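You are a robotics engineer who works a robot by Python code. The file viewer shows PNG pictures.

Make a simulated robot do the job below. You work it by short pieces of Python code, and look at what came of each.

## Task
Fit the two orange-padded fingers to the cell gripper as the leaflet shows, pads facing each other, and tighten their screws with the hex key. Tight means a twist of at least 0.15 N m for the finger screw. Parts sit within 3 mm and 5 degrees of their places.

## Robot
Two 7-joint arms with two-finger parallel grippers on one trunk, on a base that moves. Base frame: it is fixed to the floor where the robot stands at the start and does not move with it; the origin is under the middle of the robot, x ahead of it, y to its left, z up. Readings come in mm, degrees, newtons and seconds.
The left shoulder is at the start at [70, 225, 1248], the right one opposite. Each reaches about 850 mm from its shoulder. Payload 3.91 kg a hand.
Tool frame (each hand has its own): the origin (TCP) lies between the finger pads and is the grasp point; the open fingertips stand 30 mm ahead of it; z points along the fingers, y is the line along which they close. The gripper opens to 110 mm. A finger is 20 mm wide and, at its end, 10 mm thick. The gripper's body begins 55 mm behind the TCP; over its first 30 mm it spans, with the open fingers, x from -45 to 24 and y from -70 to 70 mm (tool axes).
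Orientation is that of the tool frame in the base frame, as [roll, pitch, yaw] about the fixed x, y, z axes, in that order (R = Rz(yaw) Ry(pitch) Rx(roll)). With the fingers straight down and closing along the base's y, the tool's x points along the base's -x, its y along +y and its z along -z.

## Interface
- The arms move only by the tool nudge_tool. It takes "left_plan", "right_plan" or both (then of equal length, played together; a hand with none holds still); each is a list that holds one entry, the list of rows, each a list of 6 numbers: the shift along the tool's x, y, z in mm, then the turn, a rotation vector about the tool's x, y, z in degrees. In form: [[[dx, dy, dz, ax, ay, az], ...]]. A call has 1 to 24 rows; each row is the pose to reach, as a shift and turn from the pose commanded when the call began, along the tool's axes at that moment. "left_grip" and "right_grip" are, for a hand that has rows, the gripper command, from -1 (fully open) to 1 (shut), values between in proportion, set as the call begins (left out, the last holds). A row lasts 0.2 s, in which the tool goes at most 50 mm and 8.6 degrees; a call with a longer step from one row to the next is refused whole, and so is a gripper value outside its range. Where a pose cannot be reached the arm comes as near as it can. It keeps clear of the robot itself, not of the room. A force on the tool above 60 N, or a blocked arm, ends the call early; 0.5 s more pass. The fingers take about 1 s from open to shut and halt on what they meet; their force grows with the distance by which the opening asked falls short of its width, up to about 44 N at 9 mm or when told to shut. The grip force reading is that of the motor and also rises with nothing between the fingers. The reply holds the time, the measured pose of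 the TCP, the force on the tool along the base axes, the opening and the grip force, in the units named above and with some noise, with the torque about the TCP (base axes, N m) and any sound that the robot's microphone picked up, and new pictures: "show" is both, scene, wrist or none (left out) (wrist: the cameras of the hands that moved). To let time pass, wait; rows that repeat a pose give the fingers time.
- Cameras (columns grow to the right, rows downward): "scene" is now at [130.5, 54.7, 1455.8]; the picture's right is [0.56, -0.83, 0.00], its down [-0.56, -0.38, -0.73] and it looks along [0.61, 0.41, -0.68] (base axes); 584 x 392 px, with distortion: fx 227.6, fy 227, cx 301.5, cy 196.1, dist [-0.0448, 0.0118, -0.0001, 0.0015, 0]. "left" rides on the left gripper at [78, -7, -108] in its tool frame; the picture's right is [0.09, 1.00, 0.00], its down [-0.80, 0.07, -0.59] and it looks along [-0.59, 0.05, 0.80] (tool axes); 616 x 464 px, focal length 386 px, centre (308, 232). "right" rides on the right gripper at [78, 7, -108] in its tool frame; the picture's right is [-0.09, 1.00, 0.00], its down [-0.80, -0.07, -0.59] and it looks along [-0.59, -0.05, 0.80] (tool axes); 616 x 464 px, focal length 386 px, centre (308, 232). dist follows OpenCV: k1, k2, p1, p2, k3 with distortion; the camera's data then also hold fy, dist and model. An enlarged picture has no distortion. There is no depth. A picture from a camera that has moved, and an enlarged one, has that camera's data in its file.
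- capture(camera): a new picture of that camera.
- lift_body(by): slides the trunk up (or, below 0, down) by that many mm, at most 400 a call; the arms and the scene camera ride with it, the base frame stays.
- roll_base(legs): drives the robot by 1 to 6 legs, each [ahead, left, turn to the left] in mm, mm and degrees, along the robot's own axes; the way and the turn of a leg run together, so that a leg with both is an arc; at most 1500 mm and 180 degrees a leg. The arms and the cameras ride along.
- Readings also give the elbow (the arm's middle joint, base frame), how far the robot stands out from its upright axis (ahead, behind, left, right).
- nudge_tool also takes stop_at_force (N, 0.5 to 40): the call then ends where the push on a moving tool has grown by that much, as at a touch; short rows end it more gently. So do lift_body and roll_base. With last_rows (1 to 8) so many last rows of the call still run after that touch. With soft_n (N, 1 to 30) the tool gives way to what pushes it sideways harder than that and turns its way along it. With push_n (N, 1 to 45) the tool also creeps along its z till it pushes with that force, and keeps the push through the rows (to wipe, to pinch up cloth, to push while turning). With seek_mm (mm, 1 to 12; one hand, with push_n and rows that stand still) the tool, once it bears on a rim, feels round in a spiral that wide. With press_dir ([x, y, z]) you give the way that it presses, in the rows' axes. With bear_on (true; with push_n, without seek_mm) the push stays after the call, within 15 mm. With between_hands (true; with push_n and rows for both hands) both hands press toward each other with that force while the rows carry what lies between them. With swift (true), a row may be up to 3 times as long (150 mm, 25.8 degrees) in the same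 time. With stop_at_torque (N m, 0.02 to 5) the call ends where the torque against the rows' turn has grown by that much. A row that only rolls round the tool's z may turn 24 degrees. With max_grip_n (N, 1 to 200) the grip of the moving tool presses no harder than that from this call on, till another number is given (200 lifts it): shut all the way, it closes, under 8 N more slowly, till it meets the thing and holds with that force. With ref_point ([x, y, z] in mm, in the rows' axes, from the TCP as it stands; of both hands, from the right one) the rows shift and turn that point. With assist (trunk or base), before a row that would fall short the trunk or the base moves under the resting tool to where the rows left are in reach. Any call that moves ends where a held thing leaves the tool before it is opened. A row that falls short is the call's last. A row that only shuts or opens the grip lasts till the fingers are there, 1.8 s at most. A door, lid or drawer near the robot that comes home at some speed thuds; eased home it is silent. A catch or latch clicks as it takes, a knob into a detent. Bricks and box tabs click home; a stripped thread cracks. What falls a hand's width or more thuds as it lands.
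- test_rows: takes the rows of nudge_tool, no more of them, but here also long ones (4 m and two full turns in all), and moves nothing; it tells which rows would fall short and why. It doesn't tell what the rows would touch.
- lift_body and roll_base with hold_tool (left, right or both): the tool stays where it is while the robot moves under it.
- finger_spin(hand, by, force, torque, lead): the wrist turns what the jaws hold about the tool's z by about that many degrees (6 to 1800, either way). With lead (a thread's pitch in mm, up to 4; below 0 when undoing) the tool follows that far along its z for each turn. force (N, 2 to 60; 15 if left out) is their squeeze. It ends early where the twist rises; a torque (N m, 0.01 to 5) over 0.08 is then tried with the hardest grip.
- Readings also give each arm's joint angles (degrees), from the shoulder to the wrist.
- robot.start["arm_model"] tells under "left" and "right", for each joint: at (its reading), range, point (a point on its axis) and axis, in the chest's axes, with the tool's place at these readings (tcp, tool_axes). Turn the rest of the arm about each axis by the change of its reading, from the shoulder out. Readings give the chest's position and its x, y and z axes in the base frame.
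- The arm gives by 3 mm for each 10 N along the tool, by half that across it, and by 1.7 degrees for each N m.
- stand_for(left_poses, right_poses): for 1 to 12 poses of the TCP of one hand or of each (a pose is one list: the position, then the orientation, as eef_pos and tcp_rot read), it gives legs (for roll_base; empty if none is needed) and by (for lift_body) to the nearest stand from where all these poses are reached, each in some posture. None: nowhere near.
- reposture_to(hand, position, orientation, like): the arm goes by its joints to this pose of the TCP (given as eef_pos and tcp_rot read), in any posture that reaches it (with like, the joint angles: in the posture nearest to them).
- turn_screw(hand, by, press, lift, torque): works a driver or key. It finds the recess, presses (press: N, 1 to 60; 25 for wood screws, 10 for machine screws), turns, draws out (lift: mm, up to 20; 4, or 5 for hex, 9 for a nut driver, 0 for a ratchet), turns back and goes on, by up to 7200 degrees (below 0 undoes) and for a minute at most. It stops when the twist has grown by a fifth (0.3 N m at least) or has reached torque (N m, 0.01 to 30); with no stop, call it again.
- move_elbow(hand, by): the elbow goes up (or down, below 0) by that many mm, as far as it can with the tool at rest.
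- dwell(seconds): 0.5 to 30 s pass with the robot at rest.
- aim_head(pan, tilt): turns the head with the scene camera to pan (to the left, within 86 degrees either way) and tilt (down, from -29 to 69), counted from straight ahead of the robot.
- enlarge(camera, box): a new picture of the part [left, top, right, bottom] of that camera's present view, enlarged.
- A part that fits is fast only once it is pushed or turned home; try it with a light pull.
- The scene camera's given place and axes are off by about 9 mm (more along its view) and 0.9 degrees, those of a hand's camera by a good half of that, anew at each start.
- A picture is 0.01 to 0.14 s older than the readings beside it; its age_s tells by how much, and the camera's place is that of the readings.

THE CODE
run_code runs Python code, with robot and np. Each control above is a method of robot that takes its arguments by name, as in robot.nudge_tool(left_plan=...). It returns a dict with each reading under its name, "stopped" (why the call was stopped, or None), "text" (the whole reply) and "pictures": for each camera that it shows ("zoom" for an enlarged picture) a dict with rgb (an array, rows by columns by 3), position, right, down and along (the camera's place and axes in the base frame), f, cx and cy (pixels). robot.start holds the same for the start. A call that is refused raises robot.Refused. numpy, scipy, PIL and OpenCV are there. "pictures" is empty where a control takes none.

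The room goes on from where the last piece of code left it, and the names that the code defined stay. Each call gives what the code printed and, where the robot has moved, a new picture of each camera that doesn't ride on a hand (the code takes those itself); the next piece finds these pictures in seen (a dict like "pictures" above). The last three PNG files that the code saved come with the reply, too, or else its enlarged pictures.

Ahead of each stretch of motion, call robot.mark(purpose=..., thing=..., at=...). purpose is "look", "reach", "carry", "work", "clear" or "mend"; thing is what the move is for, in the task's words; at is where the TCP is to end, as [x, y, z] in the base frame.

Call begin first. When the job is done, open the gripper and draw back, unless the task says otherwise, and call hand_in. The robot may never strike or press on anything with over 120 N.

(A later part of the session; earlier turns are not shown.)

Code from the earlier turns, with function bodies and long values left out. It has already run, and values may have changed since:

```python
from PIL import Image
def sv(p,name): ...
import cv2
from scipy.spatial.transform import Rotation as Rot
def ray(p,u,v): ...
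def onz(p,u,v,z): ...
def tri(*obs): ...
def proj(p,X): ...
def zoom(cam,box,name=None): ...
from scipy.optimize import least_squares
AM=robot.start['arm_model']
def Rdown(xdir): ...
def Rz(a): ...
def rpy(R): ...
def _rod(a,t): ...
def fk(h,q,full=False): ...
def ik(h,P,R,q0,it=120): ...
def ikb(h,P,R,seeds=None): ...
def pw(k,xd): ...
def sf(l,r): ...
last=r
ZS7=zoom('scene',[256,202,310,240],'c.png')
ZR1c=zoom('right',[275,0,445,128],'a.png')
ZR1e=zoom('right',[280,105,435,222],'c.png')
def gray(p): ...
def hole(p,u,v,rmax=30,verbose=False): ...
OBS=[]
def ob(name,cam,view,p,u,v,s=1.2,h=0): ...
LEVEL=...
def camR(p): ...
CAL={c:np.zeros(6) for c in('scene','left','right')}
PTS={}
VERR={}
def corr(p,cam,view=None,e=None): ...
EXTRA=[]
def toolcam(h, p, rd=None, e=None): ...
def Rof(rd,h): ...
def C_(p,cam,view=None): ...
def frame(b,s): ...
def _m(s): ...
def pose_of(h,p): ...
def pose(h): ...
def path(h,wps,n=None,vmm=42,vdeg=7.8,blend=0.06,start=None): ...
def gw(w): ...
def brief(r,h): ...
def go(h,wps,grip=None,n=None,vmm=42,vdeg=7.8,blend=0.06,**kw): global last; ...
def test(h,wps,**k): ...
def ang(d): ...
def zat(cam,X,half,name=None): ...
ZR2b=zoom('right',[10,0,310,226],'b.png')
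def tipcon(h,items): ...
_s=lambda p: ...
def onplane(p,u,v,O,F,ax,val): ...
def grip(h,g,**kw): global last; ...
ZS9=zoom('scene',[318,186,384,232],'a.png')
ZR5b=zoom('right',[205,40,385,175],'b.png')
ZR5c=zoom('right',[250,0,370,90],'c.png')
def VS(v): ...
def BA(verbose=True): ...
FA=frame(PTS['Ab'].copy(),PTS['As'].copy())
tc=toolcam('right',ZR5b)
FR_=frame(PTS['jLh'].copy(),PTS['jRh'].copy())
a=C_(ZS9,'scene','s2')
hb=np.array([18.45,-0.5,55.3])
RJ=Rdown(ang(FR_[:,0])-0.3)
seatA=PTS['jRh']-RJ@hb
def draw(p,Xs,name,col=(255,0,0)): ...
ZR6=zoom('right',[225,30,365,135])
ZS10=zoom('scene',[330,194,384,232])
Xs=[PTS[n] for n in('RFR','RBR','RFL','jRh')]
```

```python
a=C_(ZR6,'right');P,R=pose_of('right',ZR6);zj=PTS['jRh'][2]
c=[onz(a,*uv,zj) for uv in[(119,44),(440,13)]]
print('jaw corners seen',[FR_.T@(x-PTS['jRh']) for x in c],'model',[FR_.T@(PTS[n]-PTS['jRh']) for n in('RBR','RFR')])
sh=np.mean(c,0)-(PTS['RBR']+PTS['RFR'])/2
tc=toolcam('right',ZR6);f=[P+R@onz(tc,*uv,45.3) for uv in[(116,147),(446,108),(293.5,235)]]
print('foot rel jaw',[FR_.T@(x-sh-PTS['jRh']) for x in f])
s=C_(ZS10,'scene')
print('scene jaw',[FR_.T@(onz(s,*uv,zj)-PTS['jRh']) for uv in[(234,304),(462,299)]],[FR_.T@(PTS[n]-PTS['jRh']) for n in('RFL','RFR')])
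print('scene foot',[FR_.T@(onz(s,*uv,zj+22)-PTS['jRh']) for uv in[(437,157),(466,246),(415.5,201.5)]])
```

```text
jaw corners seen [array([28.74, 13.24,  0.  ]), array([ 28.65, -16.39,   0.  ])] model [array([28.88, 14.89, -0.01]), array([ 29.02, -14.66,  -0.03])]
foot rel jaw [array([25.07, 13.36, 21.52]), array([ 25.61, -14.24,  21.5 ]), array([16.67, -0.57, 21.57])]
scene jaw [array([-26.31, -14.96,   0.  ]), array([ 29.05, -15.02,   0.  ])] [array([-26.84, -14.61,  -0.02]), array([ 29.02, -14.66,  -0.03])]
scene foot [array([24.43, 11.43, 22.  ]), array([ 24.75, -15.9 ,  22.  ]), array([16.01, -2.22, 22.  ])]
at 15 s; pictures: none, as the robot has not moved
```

```python
def rel(h,steps,**kw):
    # steps: list of (world shift, world rotvec deg)
    global last
    P,R=pose(h);rows=[[float(x) for x in np.r_[R.T@np.array(d,float),R.T@np.array(w,float)]] for d,w in steps]
    last=robot.nudge_tool(**{h+'_plan':[rows]},**kw);brief(last,h);P2,R2=pose(h);print('   moved',P2-P,'now',P2);return last
d=FR_@np.array([2.5,0.6+0.45,0]);w=[-0.2,-0.05,-0.7]
rel('right',[(d*.6+[0,0,-1],np.array(w)*.6)]+[(d+[0,0,-z],w) for z in (2,4,6,8,10,11.5,13)],stop_at_force=6)
ZR7=zoom('right',[225,40,365,145],'a.png');ZS11=zoom('scene',[330,194,384,232],'b.png')
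```

```text
t 17.9 stopped stopped in row 8 (right hand): the force on the tool changed by as much as was asked; the commanded pose now lies on the row's line, as far along as the tool got | pos [678.0, 324.2, 1040.5] rot [-179.9, 0.3, -69.4] F [1.6, 1.9, -0.5] M [0.09, -0.05, 0.13] w 27.6 gf 43.9 q [125.6, 28.8, -127.8, 101.1, -65.0, 26.4, 69.5]
   >> right joints allow a turn about the tool's z of: [110.0, -250.0]
   >> stopped in row 8 (right hand): the force on the tool changed by as much as was asked; the commanded pose now lies on the row's line, as far along as the tool got
   moved [  2.09  -1.44 -10.43] now [ 676.72  326.73 1041.34]
at 18 s; pictures: scene, a.png, b.png
```

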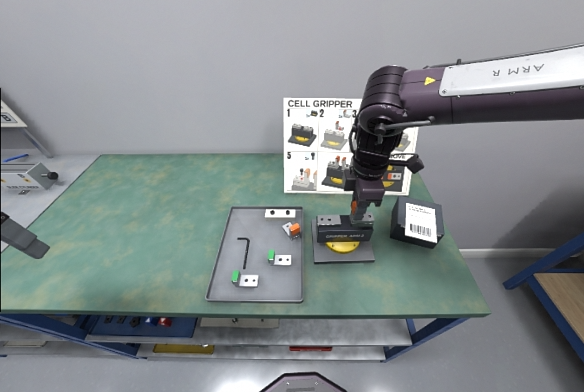

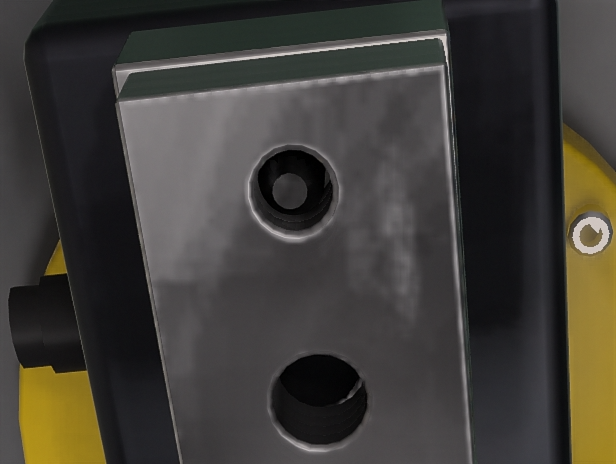

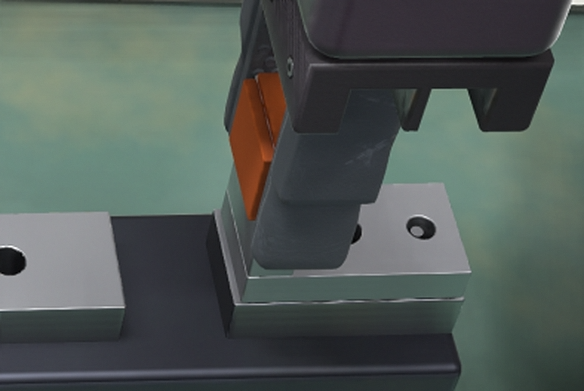

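```python
robot.mark(purpose="work",thing="orange-padded finger",at=list(pose('right')[0]))
d=FR_@np.array([0,0.6,0])
rel('right',[(d,[0,0,0])]*3,push_n=10)
ZR8=zoom('right',[225,40,365,145],'a.png');ZS12=zoom('scene',[330,194,384,232],'b.png')
```

```text
t 18.6 stopped None | pos [677.8, 324.5, 1040.3] rot [-179.8, 0.1, -69.4] F [1.2, 2.0, 10.2] M [-0.14, -0.06, 0.1] w 27.6 gf 43.8 q [125.4, 28.5, -127.9, 100.8, -65.2, 26.3, 69.4]
   >> left_mean force: [0.45, -0.77, -0.33]
   >> right_mean force: [2.21, 1.77, 9.31]
   >> right joints allow a turn about the tool's z of: [110.0, -250.0]
   moved [-0.1  -0.04 -0.01] now [ 676.62  326.69 1041.32]
at 19 s; pictures: scene, a.png, b.png
```

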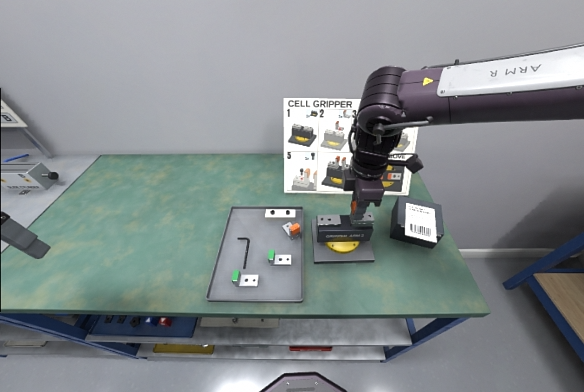

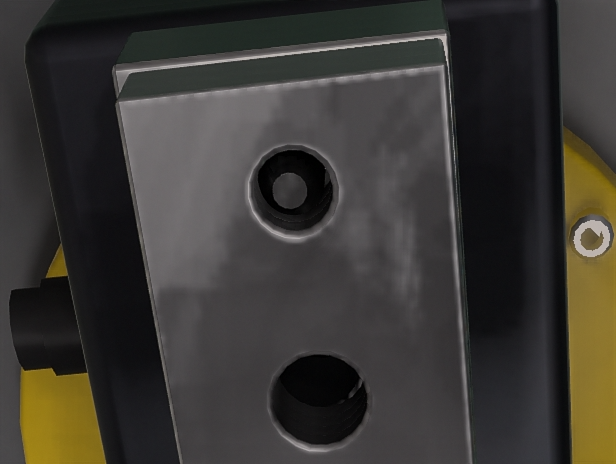

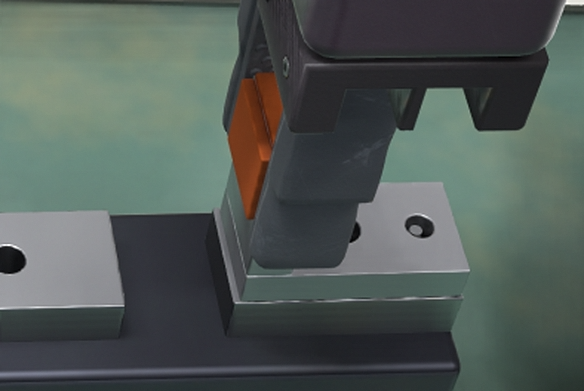

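```python
P,R=pose('right');zseat=P[2]
robot.mark(purpose="clear",thing="orange-padded finger",at=list(P+[0,0,50]))
grip('right',gw(40))
ZS13=zoom('scene',[330,194,384,232])
RS=Rdown(-69);hovS=PTS['sR']+[0,0,30+28]
wps=[(P+[0,0,62],RJ),(np.r_[P[:2]*.35+hovS[:2]*.65+[8,0],1075],RS),(hovS,RS)]
test('right',wps,vmm=38,blend=.05)
```

```text
t 19.8 stopped None | pos [677.7, 324.9, 1039.2] rot [-180.0, -0.1, -69.4] F [-0.1, 0.3, 0.0] M [-0.05, -0.03, 0.0] w 40.1 gf 0.1 q [125.3, 28.3, -127.7, 100.6, -65.3, 26.4, 69.4]
   >> left_mean force: [-0.03, -0.11, 0.17]
   >> right_mean force: [0.34, 0.2, 0.31]
   >> right joints allow a turn about the tool's z of: [110.0, -250.0]
every row is in reach
at 20 s; pictures: scene, 102_zoom.png
```

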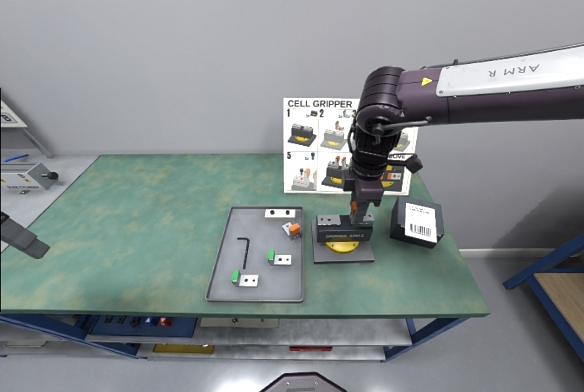

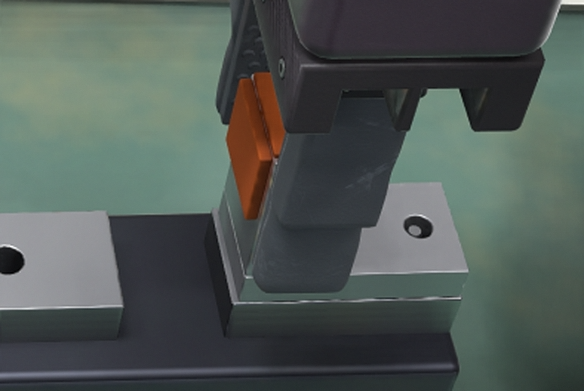

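```python
robot.mark(purpose="reach",thing="finger screw",at=list(PTS['sR']+[0,0,23]))
go('right',wps,vmm=36,blend=.05)
R9=robot.capture(camera='right')['pictures']['right'];sv(R9,'a.png')
ZR9=zat('right',(PTS['sR']+PTS['sL'])/2,110)
Xs=[PTS[n] for n in('sR','sL','bFL','bFR','bBL','bBR','Bs')]
draw(C_(ZR9,'right'),Xs,'b.png');print([proj(C_(ZR9,'right'),X) for X in Xs])
ZS14=zoom('scene',[330,190,384,228],'c.png')
```

```text
t 22.9 stopped None | pos [698.0, 514.8, 969.3] rot [-180.0, 0.3, -69.3] F [0.8, 0.6, -0.6] M [-0.02, -0.03, -0.01] w 40.1 gf 0.1 q [105.4, -8.2, -128.8, 54.7, -62.7, 35.6, 68.0]
   >> right joints allow a turn about the tool's z of: [120.0, -260.0]
   cam-pose [697.6  516.54 969.93] err [ 0.72 -1.74 -2.26] rot err [ 0.26  0.24 -0.35]
[array([300.68, 115.97]), array([318.66, 333.75]), array([390.7 , 384.29]), array([377.23, -42.56]), array([248.94, 392.29]), array([190.94, -27.73]), array([520.62,  50.85])]
at 23 s; pictures: scene, a.png, b.png, c.png
```

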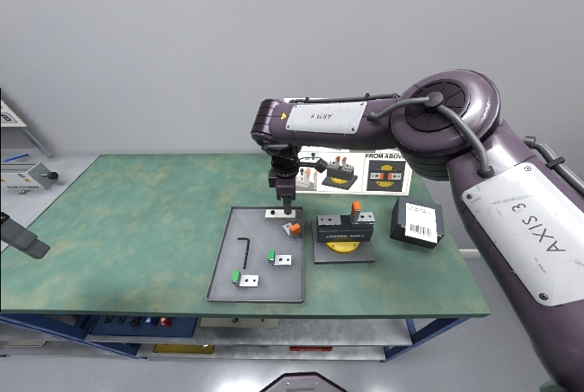

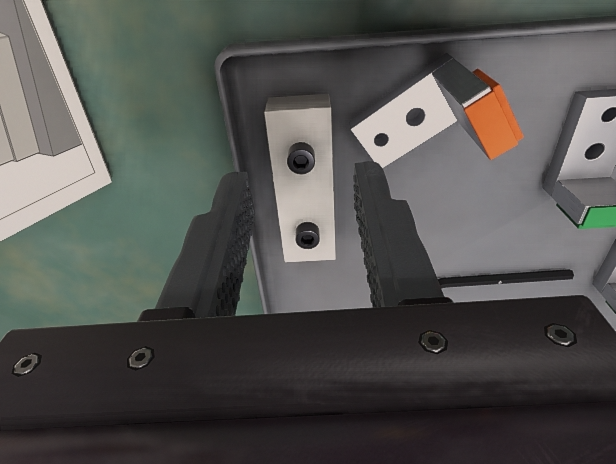

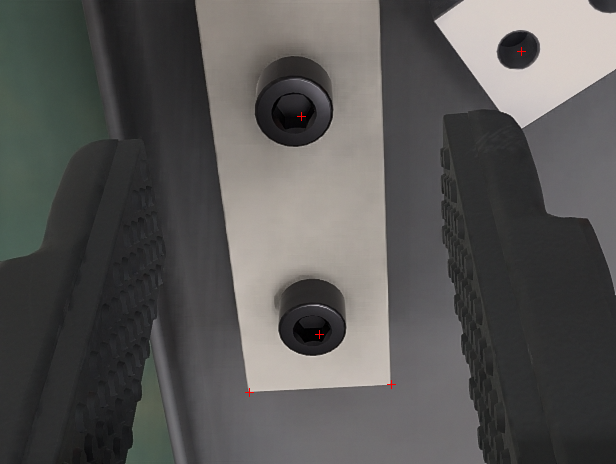

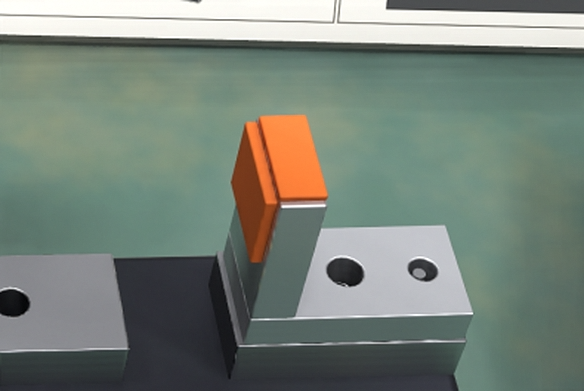

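```python
ZR9b=zoom('right',[245,85,385,190],'a.png');ZR9c=zoom('right',[340,40,540,190],'b.png');ZS15=zoom('scene',[256,192,310,230],'c.png')
```

```text
at 23 s; pictures: a.png, b.png, c.png
```

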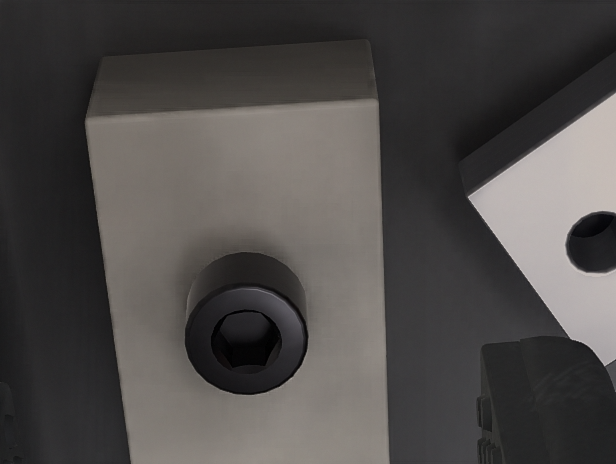

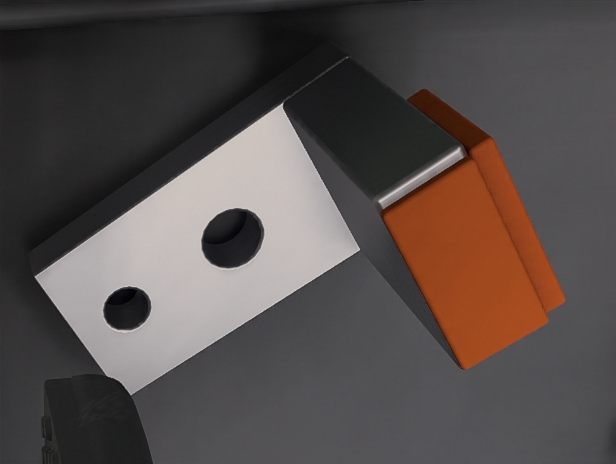

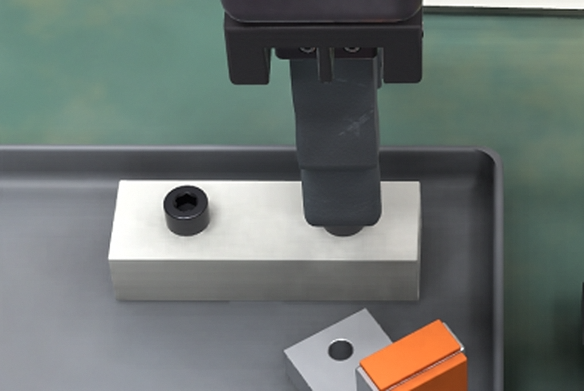

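```python
def VS(v): return [1,1,1,.12,.12,.12] if v[0]=='s' or v in('l0','r0') else [.8,.8,.8,.12,.12,.12]
ob('sR','right','r9',ZR9b,246,339.5,s=1.5);ob('sL','right','r9',ZR9,312.5,328);ob('bFL','right','r9',ZR9,391,385);ob('bBL','right','r9',ZR9,248,391)
ob('bFR','right','r9',ZR9b,378,99,s=2);ob('bBR','right','r9',ZR9b,85,119,s=2);ob('Bs','right','r9',ZR9c,127,308.5)
ob('Bc1','right','r9',ZR9c,35,277);ob('Bc1','scene','s1',ZS7,363,202);ob('Bc1','right','r1',ZR1e,142,312)
ob('Bc2','right','r9',ZR9c,131.5,394.5);ob('Bc2','scene','s1',ZS7,282,244);ob('Bc2','right','r1',ZR1e,206,271);LEVEL[0]+=['Bc1','Bc2']
BA(['r9','r1','sR','sL','bFR','bBR','Bs','jRh'])
a=C_(ZR9b,'right','r9');zs=PTS['sR'][2]
print('head dia',np.linalg.norm(onz(a,185,342,zs)-onz(a,308,337,zs)))
Fs=frame(PTS['sL'].copy(),PTS['sR'].copy())
print('head bottom',onplane(a,246,252,PTS['sR'],Fs,0,6.5),'block bottom',onplane(a,369,40,PTS['bFR'],Fs,0,0))
PTS['Bb']=onz(C_(ZR9c,'right','r9'),233,238,PTS['Bs'][2]);print(PTS['Bb'],ang(PTS['Bs']-PTS['Bb']),np.linalg.norm(PTS['Bs']-PTS['Bb']))
def intool(h,p,view,X):
    # world point -> tool frame, using the view's fitted pose
    a=C_(p,h,view);t=toolcam(h,p);return t['position']+camR(t)@camR(a).T@(np.array(X)-a['position'])
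print(intool('right',ZR9b,'r9',PTS['sR']),intool('right',ZR9b,'r9',PTS['bFR']))
```

```text
mean 0.58 worst [('RBL', 's0', 2.4), ('Bc2', 's1', 2.2), ('LFR', 's0', 2.1), ('RFR', 's0', 2.0)]
scene [ 2.92  2.64 13.37 -0.17 -0.64 -0.31] +- [1.45 1.43 1.52 0.13 0.14 0.12]
left [-0.39  1.04 -3.81 -0.03  0.05  0.16] +- [1.92 1.92 1.68 0.21 0.22 0.17]
right [ 2.24 -2.48  1.66 -0.23 -0.   -0.06] +- [0.37 0.58 0.96 0.14 0.12 0.07]
r1 [ 0.11 -0.47  0.01  0.06 -0.02  0.02]
r9 [ 0.04  0.17 -0.09 -0.01 -0.    0.  ]
Bs [660.45 505.12 894.8 ] [0.59 0.69 1.19]
bBR [719.13 503.2  904.54] [0.66 0.74 1.24]
bFR [691.06 493.12 904.55] [0.61 0.71 1.23]
jRh [684.87 309.98 984.31] [0.56 0.64 1.16]
sL [682.63 562.06 912.75] [0.64 0.81 1.22]
sR [697.9  518.78 912.75] [0.62 0.74 1.22]
head dia 12.966133950493695
head bottom [ 6.5  -0.41 -7.55] block bottom [  0.     0.08 -18.19]
[649.08 490.   894.8 ] 53.05086602276854 18.929896647427256
[-1.55 -1.23 57.37] [20.1  14.2  65.49]
at 23 s; pictures: none, as the robot has not moved
```

```python
def relt(h,rows,**kw):
    global last
    P,R=pose(h);last=robot.nudge_tool(**{h+'_plan':[[[float(x) for x in list(r)+[0]*(6-len(r))] for r in rows]]},**kw);brief(last,h);P2,R2=pose(h);print('   moved (tool axes)',R.T@(P2-P),'now',P2);return last
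relt('right',[[-.5,-.4,5],[-1.2,-1,12],[-1.5,-1.2,20],[-1.5,-1.2,27],[-1.5,-1.2,31.5],[-1.5,-1.2,33.7]],right_grip=gw(26),stop_at_force=5)
ZR10=zat('right',PTS['sR']+Fs@[8,0,0],90);Xs=[PTS[n] for n in('sR','bFR','bBR')]
draw(C_(ZR10,'right'),Xs,'a.png');print([proj(C_(ZR10,'right'),X) for X in Xs])
ZS16=zoom('scene',[256,192,310,230],'b.png')
```

```text
t 24.8 stopped None | pos [697.4, 518.5, 934.0] rot [179.9, 0.3, -69.3] F [-0.3, -0.4, -0.4] M [-0.02, 0.01, -0.01] w 26.4 gf 0.1 q [99.4, -9.6, -127.3, 49.5, -64.0, 31.8, 65.0]
   >> right joints allow a turn about the tool's z of: [120.0, -250.0]
   moved (tool axes) [-2.82 -0.03 33.54] now [696.49 519.34 936.41]
[array([315.47, 295.27]), array([439.  ,  74.63]), array([165.72,  93.06])]
at 25 s; pictures: scene, a.png, b.png
```

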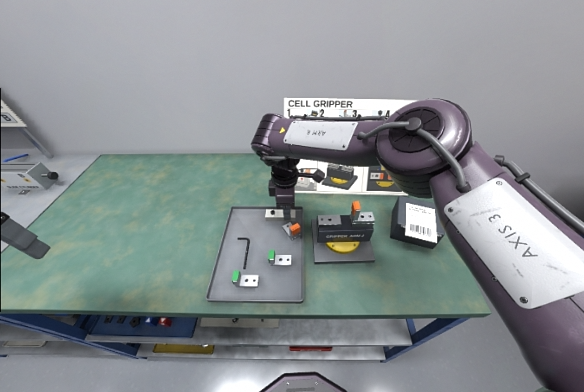

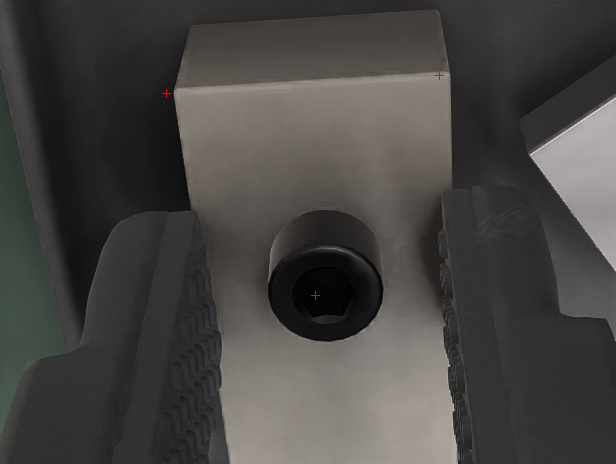

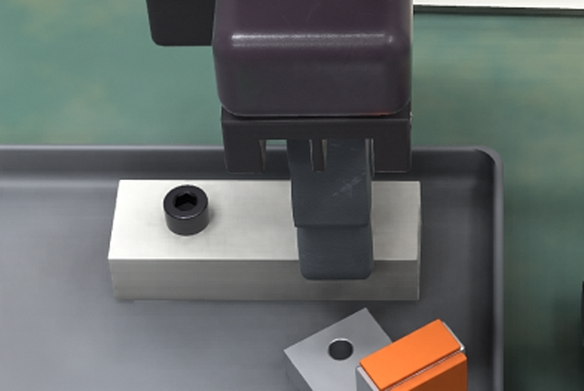

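```python
ob('bFR','right','r10',ZR10,450,72,s=1.5);ob('bBR','right','r10',ZR10,174,91,s=1.5);ob('sR','right','r10',ZR10,325.5,293,s=1.5);ob('Bc1','right','r10',ZR10,529,153,s=1.5)
grip('right',1)
ZR11=zoom('right',[230,110,370,215],'a.png')
if 9<last['right_width']<15:
    P,R=pose('right');hovH=PTS['jRh']+FR_@[1,0,92]
    robot.mark(purpose="carry",thing="finger screw",at=list(PTS['jRh']+[0,0,48]))
    wps=[(P+[0,0,75],R),(np.r_[P[:2]*.6+hovH[:2]*.4+[18,0],1085],RJ),(hovH+FR_@[-12,38,16],RJ),(hovH,RJ)]
    rows=path('right',wps,vmm=32,blend=.05)
    print(np.array([FR_.T@(P+R@np.array(r[:3])-PTS['jRh']) for r in rows]).round(0))
    test('right',wps,vmm=32,blend=.05)
```

```text
t 25.5 stopped None | pos [696.4, 517.4, 934.8] rot [179.9, 0.2, -69.2] F [0.0, 0.5, 0.2] M [0.0, -0.03, 0.01] w 12.2 gf 44.0 q [99.5, -9.5, -127.3, 49.6, -64.1, 31.8, 65.0]
   >> left_mean force: [0.03, 0.18, 0.14]
   >> right_mean force: [-0.2, 0.07, -0.29]
   >> right joints allow a turn about the tool's z of: [120.0, -250.0]
[[-190.   87.  -32.]
 [-190.   87.   -1.]
 [-184.   86.   27.]
 [-165.   81.   49.]
 [-143.   76.   69.]
 [-119.   71.   89.]
 [ -93.   64.  101.]
 [ -64.   55.  104.]
 [ -35.   45.  106.]
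 [ -12.   31.  104.]
 [  -2.   10.   96.]
 [   1.    0.   92.]]
every row is in reach
at 26 s; pictures: scene, a.png
```

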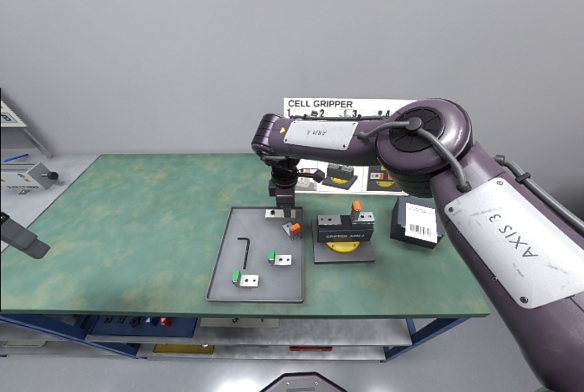

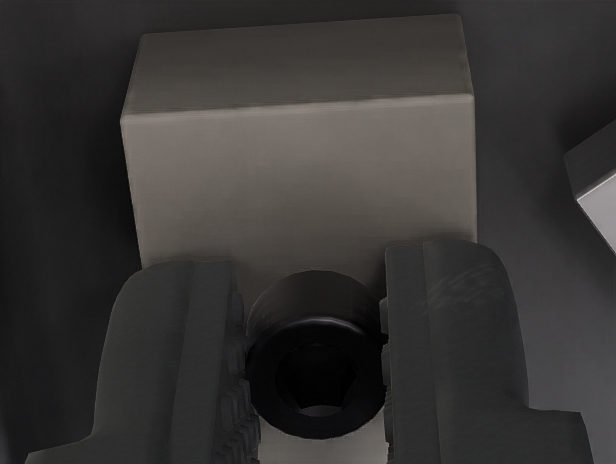

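```python
go('right',wps,vmm=32,blend=.05)
ZR12=zoom('right',[215,105,395,240]);Xs=[PTS[n] for n in('RFR','RBR')]+[PTS['jRh']+[0,0,10]]
draw(C_(ZR12,'right'),Xs,'a.png');print([proj(C_(ZR12,'right'),X) for X in Xs])
ZS17=zoom('scene',[326,186,392,230],'b.png')
```

```text
t 28.4 stopped None | pos [685.5, 309.3, 1072.3] rot [-179.9, 0.3, -68.7] F [0.1, -0.8, -0.4] M [0.01, 0.02, 0.02] w 12.2 gf 43.8 q [127.2, 32.0, -124.5, 99.7, -71.7, 28.3, 63.8]
   >> right joints allow a turn about the tool's z of: [110.0, -240.0]
   cam-pose [ 686.22  310.66 1074.64] err [ 0.98  1.6  -1.66] rot err [0.23 0.1  0.23]
[array([ 398.52, -120.49]), array([190.19, -99.74]), array([313.27, 112.03])]
at 28 s; pictures: scene, a.png, b.png
```

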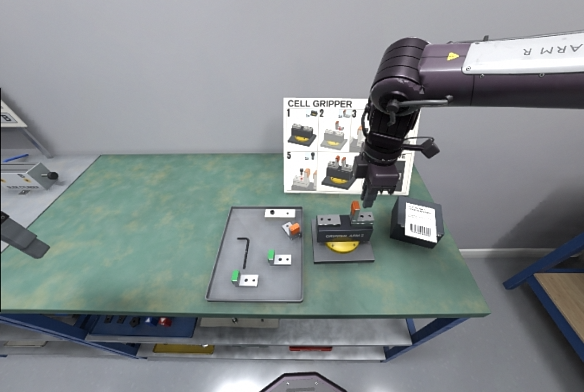

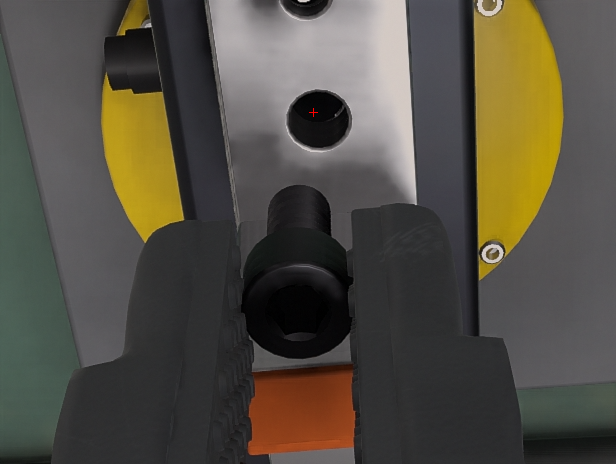

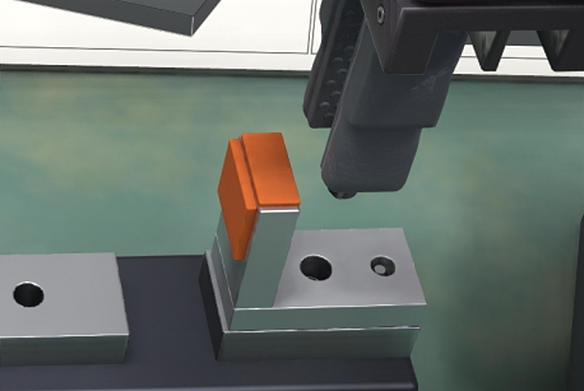

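```python
def bright(p,name,g=0.5):
    Image.fromarray((255*(np.asarray(p['rgb'])/255.)**g).astype(np.uint8)).save(name)
ZR12b=zoom('right',[225,60,385,180]);bright(ZR12b,'a.png',.7)
ZR12c=zoom('right',[250,145,354,223]);bright(ZR12c,'b.png')
tc=toolcam('right',ZR12);I3=np.eye(3);O3=np.zeros(3)
hd=onz(tc,298,311,23);print('head',hd,'tip',onplane(tc,299,185,O3,I3,0,hd[0]+3.7))
for z in (79,80,81): print(onz(tc,319.5,120.5,z),np.linalg.norm(onz(tc,287,122,z)-onz(tc,352,119,z)))
```

```text
head [ 1.17  0.03 23.  ] tip [ 4.87  0.2  47.38]
[-0.34  2.34 79.  ] 9.61901203772667
[-0.77  2.3  80.  ] 9.671235883634239
[-1.2   2.26 81.  ] 9.72345972954181
at 28 s; pictures: a.png, b.png
```

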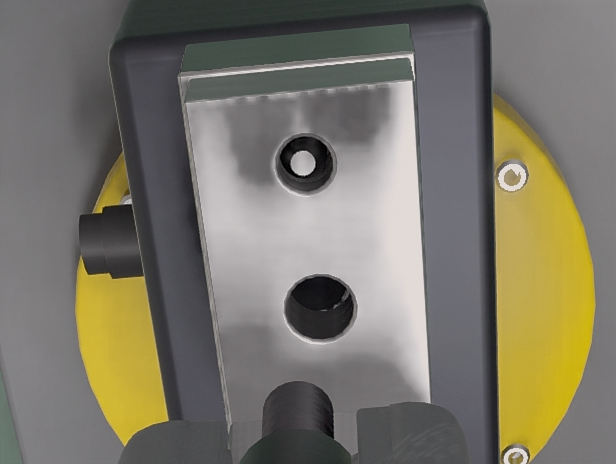

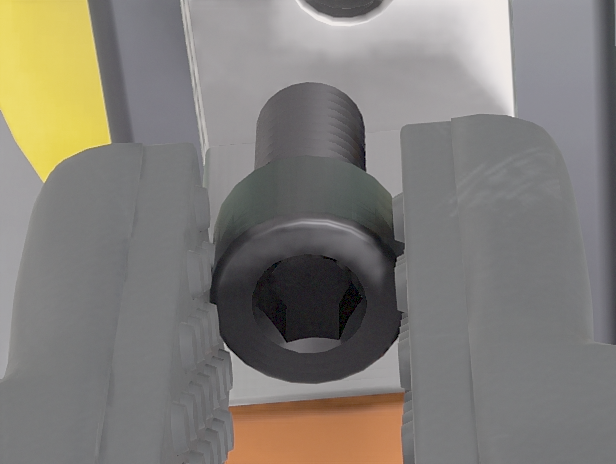

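```python
relt('right',[[-.6,1,7],[-1.3,1.8,17],[-1.4,2,25],[-1.4,2,28]])
ZR13=zoom('right',[225,75,385,195]);bright(ZR13,'a.png',.7)
ZS18=zoom('scene',[330,190,384,228],'b.png')
```

```text
t 29.7 stopped None | pos [683.8, 308.9, 1046.1] rot [-180.0, 0.1, -68.9] F [-0.3, 0.7, -0.3] M [-0.07, -0.03, -0.02] w 12.2 gf 43.5 q [124.2, 32.6, -124.8, 100.9, -69.7, 24.9, 65.1]
   >> right joints allow a turn about the tool's z of: [110.0, -240.0]
   moved (tool axes) [ 0.14  2.19 27.57] now [ 684.18  309.84 1047.07]
at 30 s; pictures: scene, a.png, b.png
```

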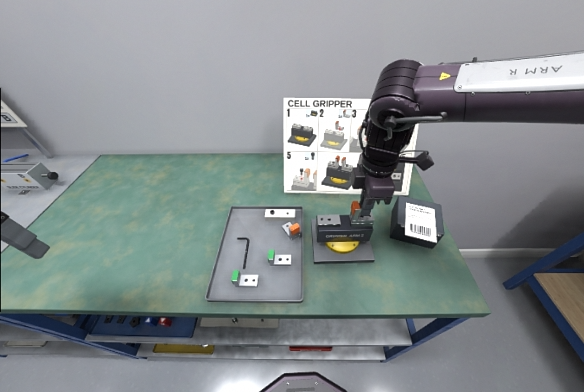

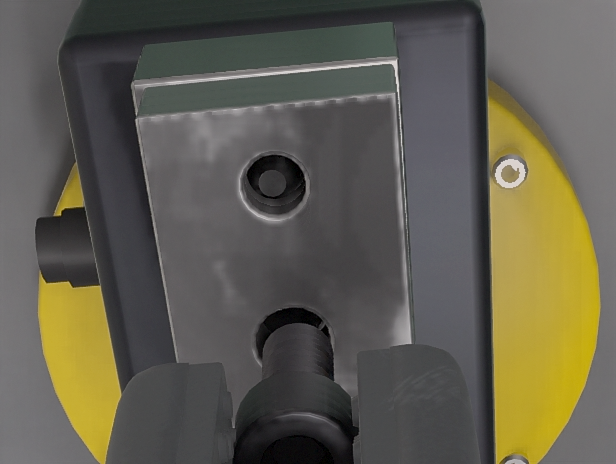

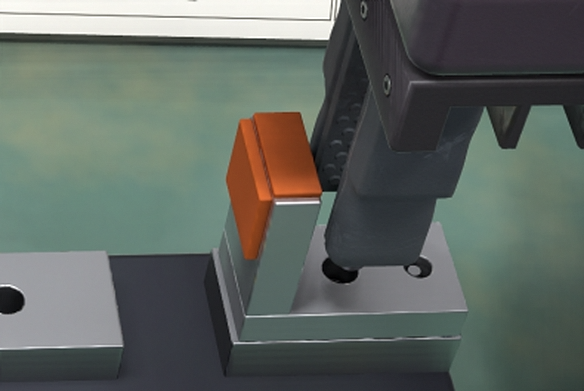

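```python
tc=toolcam('right',ZR13)
for z in (50,51,52):
    s_=onz(tc,274,186,z);c1=onz(tc,135,118,z);c2=onz(tc,398,92,z);print(z,'small',s_,'big',onz(tc,292.5,344,z),'big edge',onz(tc,292,305,z),'w',np.linalg.norm(c1-c2))
print('tip edge',onz(tc,298,323,47))
```

```text
50 small [19.96 -0.95 50.  ] big [ 1.1  -0.83 50.  ] big edge [ 5.95 -0.4  50.  ] w 27.599050186136243
51 small [19.58 -1.01 51.  ] big [ 0.6  -0.89 51.  ] big edge [ 5.48 -0.46 51.  ] w 27.776892730056833
52 small [19.2  -1.08 52.  ] big [ 0.1  -0.96 52.  ] big edge [ 5.02 -0.53 52.  ] w 27.95473527397742
tip edge [ 5.13  0.24 47.  ]
at 30 s; pictures: none, as the robot has not moved
```

```python
relt('right',[[-.3,-1.0,z] for z in (1,2.5,4.5,7,9.5,12,14,16)],stop_at_force=5)
ZR14=zoom('right',[225,75,385,195]);bright(ZR14,'a.png',.7)
ZS19=zoom('scene',[330,190,384,228],'b.png')
ZR14c=zoom('right',[250,145,354,223]);bright(ZR14c,'c.png')
```

```text
t 31.6 stopped None | pos [684.4, 309.9, 1030.3] rot [179.8, 0.2, -68.8] F [-1.0, 0.4, 2.0] M [0.01, 0.03, 0.0] w 12.2 gf 44.1 q [122.0, 32.3, -125.2, 100.3, -68.5, 23.4, 65.2]
   >> right joints allow a turn about the tool's z of: [110.0, -240.0]
   moved (tool axes) [-0.19 -0.94 16.72] now [ 684.96  310.44 1030.35]
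at 32 s; pictures: scene, a.png, b.png, c.png
```

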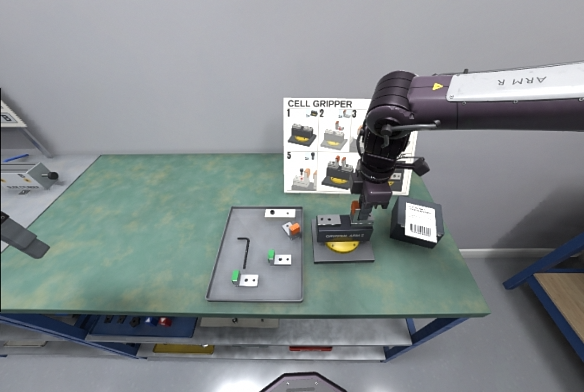

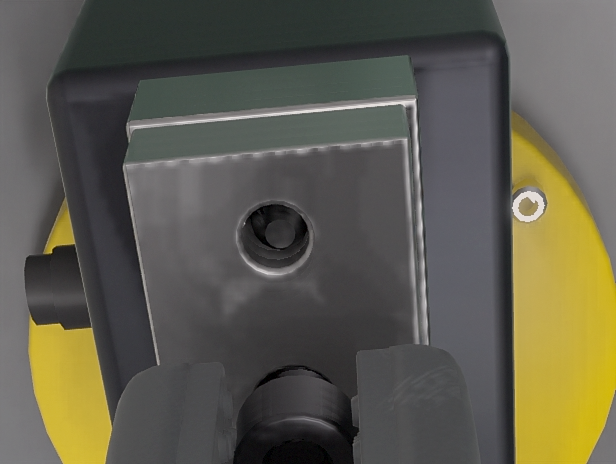

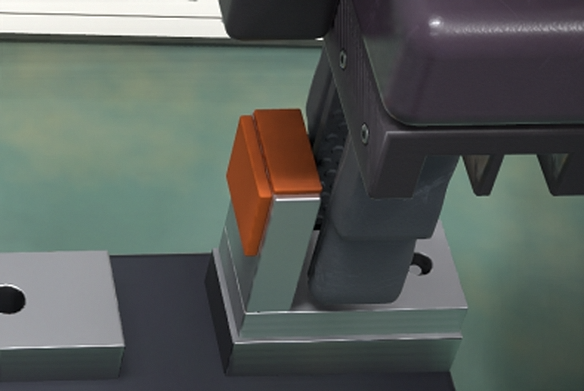

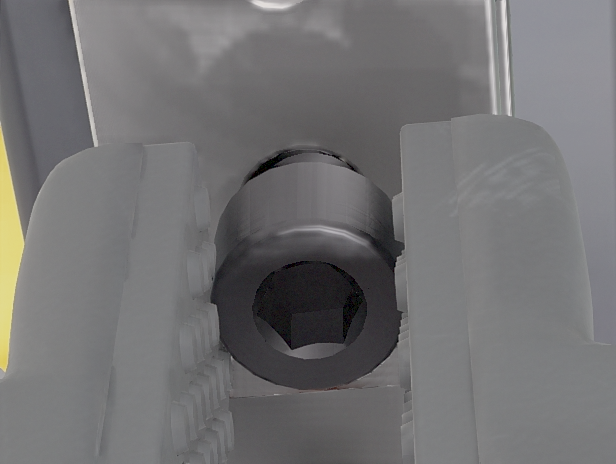

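```python
CP=np.array(last['chest position']);CA=Rot.from_matrix(np.array(last['chest axes']).T).as_matrix();print(CP,last['robot x, y, heading'])
def ikw(h,P,R,seeds=None):
    q,e=ikb(h,CA.T@(np.array(P)-CP),CA.T@R,seeds);rg=np.array(AM[h]['range']);return q.round(0),round(e,1),round(np.minimum(q-rg[:,0],rg[:,1]-q).min())
SEEDS=[[105,15,-118,90,-60,25,s] for s in(-100,20,140)]+[[60,35,-80,90,-20,0,s] for s in (-60,100)]
zk=888.3
kt=onz(C_(ZR1c,'right','r1'),481,249,zk+1);a=C_(ZR1e,'right','r1');kb=onz(a,486,141,zk);ks=onz(a,584,139.5,zk)
a=C_(ZR2b,'right','r2');print(kt,kb,ks,onz(a,339,435,zk),onz(a,38,448,zk),np.linalg.norm(kb-kt),np.linalg.norm(ks-kb),ang(kb-kt))
kd=(kb-kt)*[1,1,0];kd/=np.linalg.norm(kd)
gK=np.r_[(kt+kd*36)[:2],885+31];RK=Rdown(ang(-kd));print(gK,ikw('left',gK,RK,SEEDS))
test('left',[(gK+[0,0,55],RK)])
def hposes(Hr,al,yaw,sx):
    H=np.r_[CP[:2],0]+Rz(21.9)@np.array(Hr,float);s,c=np.sin(np.radians(al)),np.cos(np.radians(al));Q=Rz(21.9+yaw)
    zL=Q@[0,-s,-c];xL=Q@[0,c,-s];yL=np.cross(zL,xL);RL=np.c_[xL,yL,zL]
    RR=np.c_[sx*yL,np.cross(xL,sx*yL),xL]
    return (H-zL*27.5,RL),(H-xL*54,RR)
for Hr in [(440,20,1090)]:
  for al in (30,45,60):
    for yaw in (-25,0,25):
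        l,r1=hposes(Hr,al,yaw,1);_,r2=hposes(Hr,al,yaw,-1)
        print(al,yaw,'L',*ikw('left',*l,SEEDS),'R+',*ikw('right',*r1,SEEDS),'R-',*ikw('right',*r2,SEEDS))
```

```text
[ 162.3  281.  1247.5] [158.9, 278.5, 21.9]
[500.84 561.35 889.3 ] [584.62 594.64 888.3 ] [574.52 625.47 888.3 ] [501.15 560.25 888.3 ] [574.44 626.36 888.3 ] 90.15820170670163 32.444177921244126 21.66845733891271
[534.3  574.64 916.  ] (array([  93.,   34., -107.,  101.,  -74.,    0.,  156.]), np.float64(0.0), 10)
left hand would fall short: row 11 (row 11: joint 1, 2 at its end (1 is at the shoulder); short by 14.0 mm and 0.0 degrees; another posture of the arm reaches the last pose; with assist the robot looks for a place from which the rows are in reach)
30 -25 L [ 115.   35. -104.  100.  -62.   42.   51.] 0.0 22 R+ [ 62.  62. -58. 135. -43.  -6.  -2.] 0.0 9 R- [ 36.  45. -26. 133. -66. -12. 172.] 0.0 0
30 0 L [110.  43. -96. 112. -61.  25.  79.] 0.0 23 R+ [ 74.  57. -69. 116. -47.  25. -21.] 0.0 28 R- [ 58.  51. -47. 115. -61.  20. 153.] 0.0 19
30 25 L [110.  45. -93. 121. -62.  10. 108.] 0.0 22 R+ [ 94.  43. -91.  93. -52.  53. -43.] 0.0 32 R- [ 88.  42. -82.  92. -61.  50. 132.] 0.0 23
45 -25 L [104.  42. -98.  98. -58.  47.  47.] 0.0 26 R+ [ 94.  53. -79. 129. -56.   0.  15.] 0.0 15 R- [ 110.   53.  -97.  130.  -45.    3. -162.] 0.0 10
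45 0 L [ 94.  54. -85. 115. -54.  25.  73.] 0.0 29 R+ [ 98.  50. -86. 115. -53.  24. -13.] 0.0 29 R- [ 83.  47. -67. 113. -66.  19. 163.] 0.0 9
45 25 L [ 85.  57. -74. 128. -57.   0.  98.] 0.0 16 R+ [106.  38. -98.  96. -57.  48. -39.] 0.0 27 R- [101.  37. -90.  94. -64.  45. 137.] 0.0 20
60 -25 L [ 93.  46. -92.  95. -53.  54.  44.] 0.0 31 R+ [115.  39. -94. 120. -61.  12.  24.] 0.0 23 R- [ 123.   39. -103.  121.  -54.   15. -154.] 0.0 18
60 0 L [ 69.  59. -65. 115. -49.  26.  64.] 0.0 29 R+ [114.  38. -96. 110. -60.  27.  -6.] 0.0 24 R- [103.  38. -83. 108. -70.  22. 170.] 0.0 2
60 25 L [ 50.  63. -47. 132. -46.  -3.  82.] 0.0 12 R+ [ 117.   30. -104.   97.  -61.   44.  -35.] 0.0 23 R- [113.  30. -98.  95. -67.  41. 142.] 0.0 17
at 32 s; pictures: scene
```

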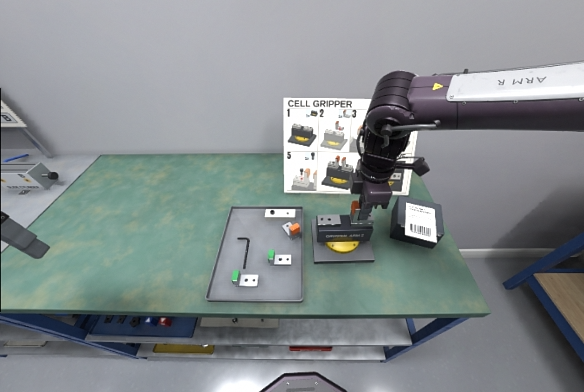

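```python
(HLp,HLR),(HRp,HRR)=hposes((430,30,1085),45,20,-1)
preR=HRp-HRR[:,2]*65
print(ikw('left',HLp,HLR,SEEDS),ikw('right',HRp,HRR,SEEDS),ikw('right',preR,HRR,SEEDS),HLp,HRp,preR)
P,R=pose('right');wpsR=[(P+[0,0,75],R),(preR,HRR)]
test('right',wpsR,blend=.03)
hovK=gK+[0,0,62]
ql,_,_=ikw('left',hovK,RK,SEEDS);q0=np.array(last['left_joint angles']);print(ql)
for t in np.linspace(0,1,9):
    p,r_,pts,_=fk('left',q0+(ql-q0)*t,True);print(CP+CA@p,(CA@r_)[:,2],CP+CA@pts[3])
```

```text
(array([ 83.,  60., -72., 128., -56.,   5.,  91.]), np.float64(0.0), 16) (array([ 95.,  40., -83., 100., -64.,  37., 144.]), np.float64(0.0), 20) (array([106.,  44., -90.,  97., -66.,  48., 141.]), np.float64(0.0), 18) [ 537.09  483.69 1104.45] [ 575.58  440.8  1123.18] [ 606.28  406.59 1169.15]
every row is in reach
[ 106.   34. -111.  105.  -75.   10.  159.]
[ 298.76  805.92 1174.18] [ 0.  0. -1.] [  19.42  704.39 1445.27]
[ 300.6   811.24 1128.04] [ 0.13 -0.15 -0.98] [  -6.76  736.61 1384.09]
[ 326.71  793.98 1078.98] [ 0.21 -0.29 -0.93] [  -4.56  765.52 1321.37]
[ 370.15  756.48 1038.48] [ 0.24 -0.41 -0.88] [  24.73  789.33 1267.68]
[ 418.75  704.67 1011.48] [ 0.2  -0.48 -0.85] [  75.64  805.59 1231.74]
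[461.18 648.3  995.94] [ 0.12 -0.5  -0.86] [ 139.67  811.61 1218.97]
[492.07 599.88 986.42] [ 0.04 -0.42 -0.9 ] [ 206.96  804.94 1230.62]
[513.63 572.05 979.7 ] [-0.01 -0.26 -0.97] [ 267.97  783.93 1263.85]
[533.18 573.72 979.52] [-0. -0. -1.] [ 315.07  748.09 1312.39]
at 32 s; pictures: scene
```

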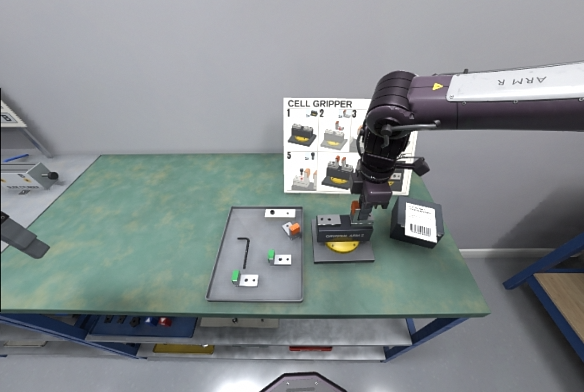

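```python
robot.mark(purpose="clear",thing="finger screw",at=list(preR))
grip('right',gw(28))
ZR15=zoom('right',[235,120,375,225]);bright(ZR15,'a.png',.6)
P,R=pose('right');go('right',[(P+FR_@[4,0,75],R),(preR,HRR)],vmm=36,blend=.03)
ZS20=zoom('scene',[330,190,384,228],'b.png')
hovK=np.r_[gK[:2],1005]
robot.mark(purpose="reach",thing="hex key",at=list(gK))
ql,_,_=ikw('left',hovK,RK,SEEDS)
last=robot.reposture_to(hand='left',position=[float(x) for x in hovK],orientation=[float(x) for x in rpy(RK)],like=[float(x) for x in ql]);brief(last,'left')
L1=robot.capture(camera='left')['pictures']['left'];sv(L1,'c.png')
```

```text
t 32.7 stopped None | pos [685.4, 309.5, 1030.1] rot [179.8, 0.1, -68.8] F [-0.4, -0.2, 0.0] M [0.0, -0.01, 0.02] w 28.1 gf 0.0 q [121.9, 32.1, -125.2, 100.1, -68.5, 23.4, 65.1]
   >> left_mean force: [-0.14, -0.17, -0.15]
   >> right_mean force: [-0.72, -0.09, 0.78]
   >> right joints allow a turn about the tool's z of: [110.0, -240.0]
t 35.9 stopped None | pos [607.1, 406.2, 1169.1] rot [134.9, 0.0, -138.4] F [-1.0, 0.1, -0.1] M [-0.01, 0.02, -0.02] w 28.1 gf 0.1 q [109.0, 44.8, -93.8, 98.8, -61.6, 48.7, 143.3]
   >> right joints allow a turn about the tool's z of: [30.0, -340.0]
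   cam-pose [ 607.14  406.3  1171.51] err [ 0.87 -0.29  2.37] rot err [ 0.13  0.07 -0.21]
t 40.6 stopped None | pos [535.4, 574.7, 1004.0] rot [-179.9, 0.1, -158.2] F [0.0, 0.1, -0.7] M [0.01, 0.01, 0.03] w 110.1 gf 0.1 q [114.5, 32.9, -116.3, 107.7, -71.7, 15.4, 162.2]
at 41 s; pictures: scene, a.png, b.png, c.png
```

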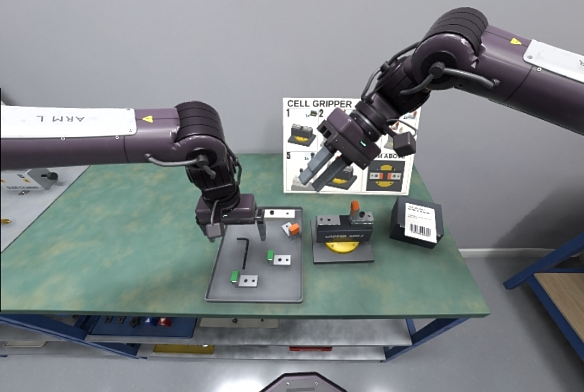

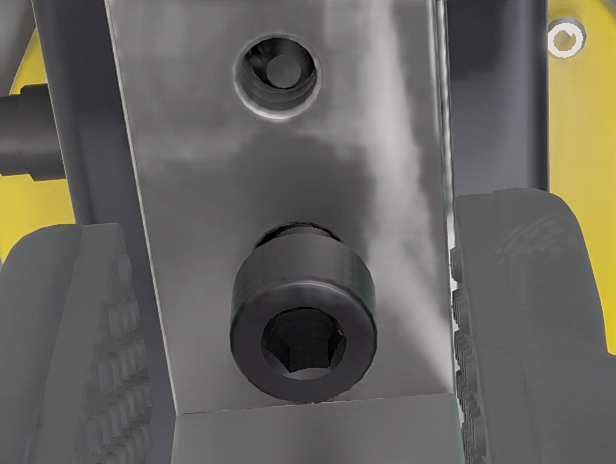

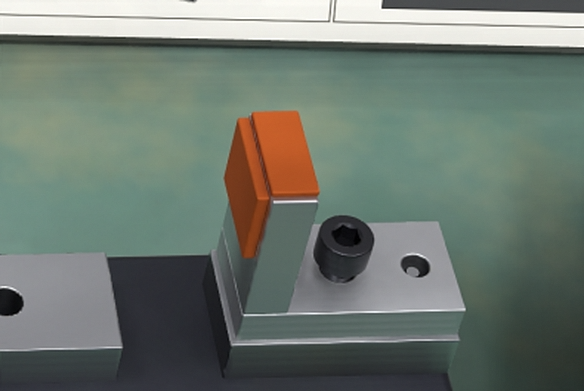

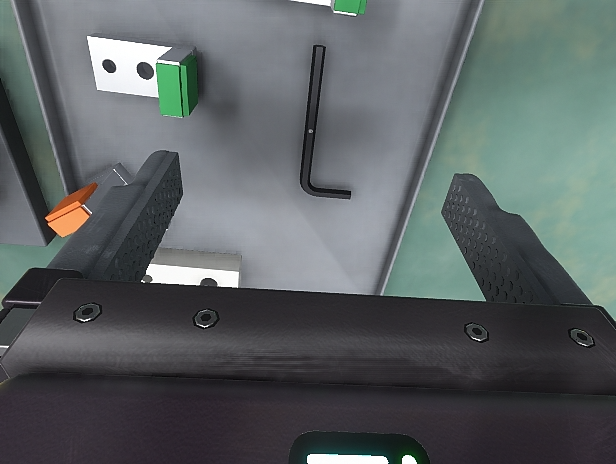

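```python
ZL1=zoom('left',[200,35,430,208],'a.png')
FL1=zoom('left',[70,25,310,206],'b.png')
FL2=zoom('left',[410,155,520,238]);FL0=zoom('left',[120,135,230,218])
Image.fromarray(np.hstack([FL0['rgb'],FL2['rgb']]).astype(np.uint8)).save('c.png')
```

```text
at 41 s; pictures: a.png, b.png, c.png
```

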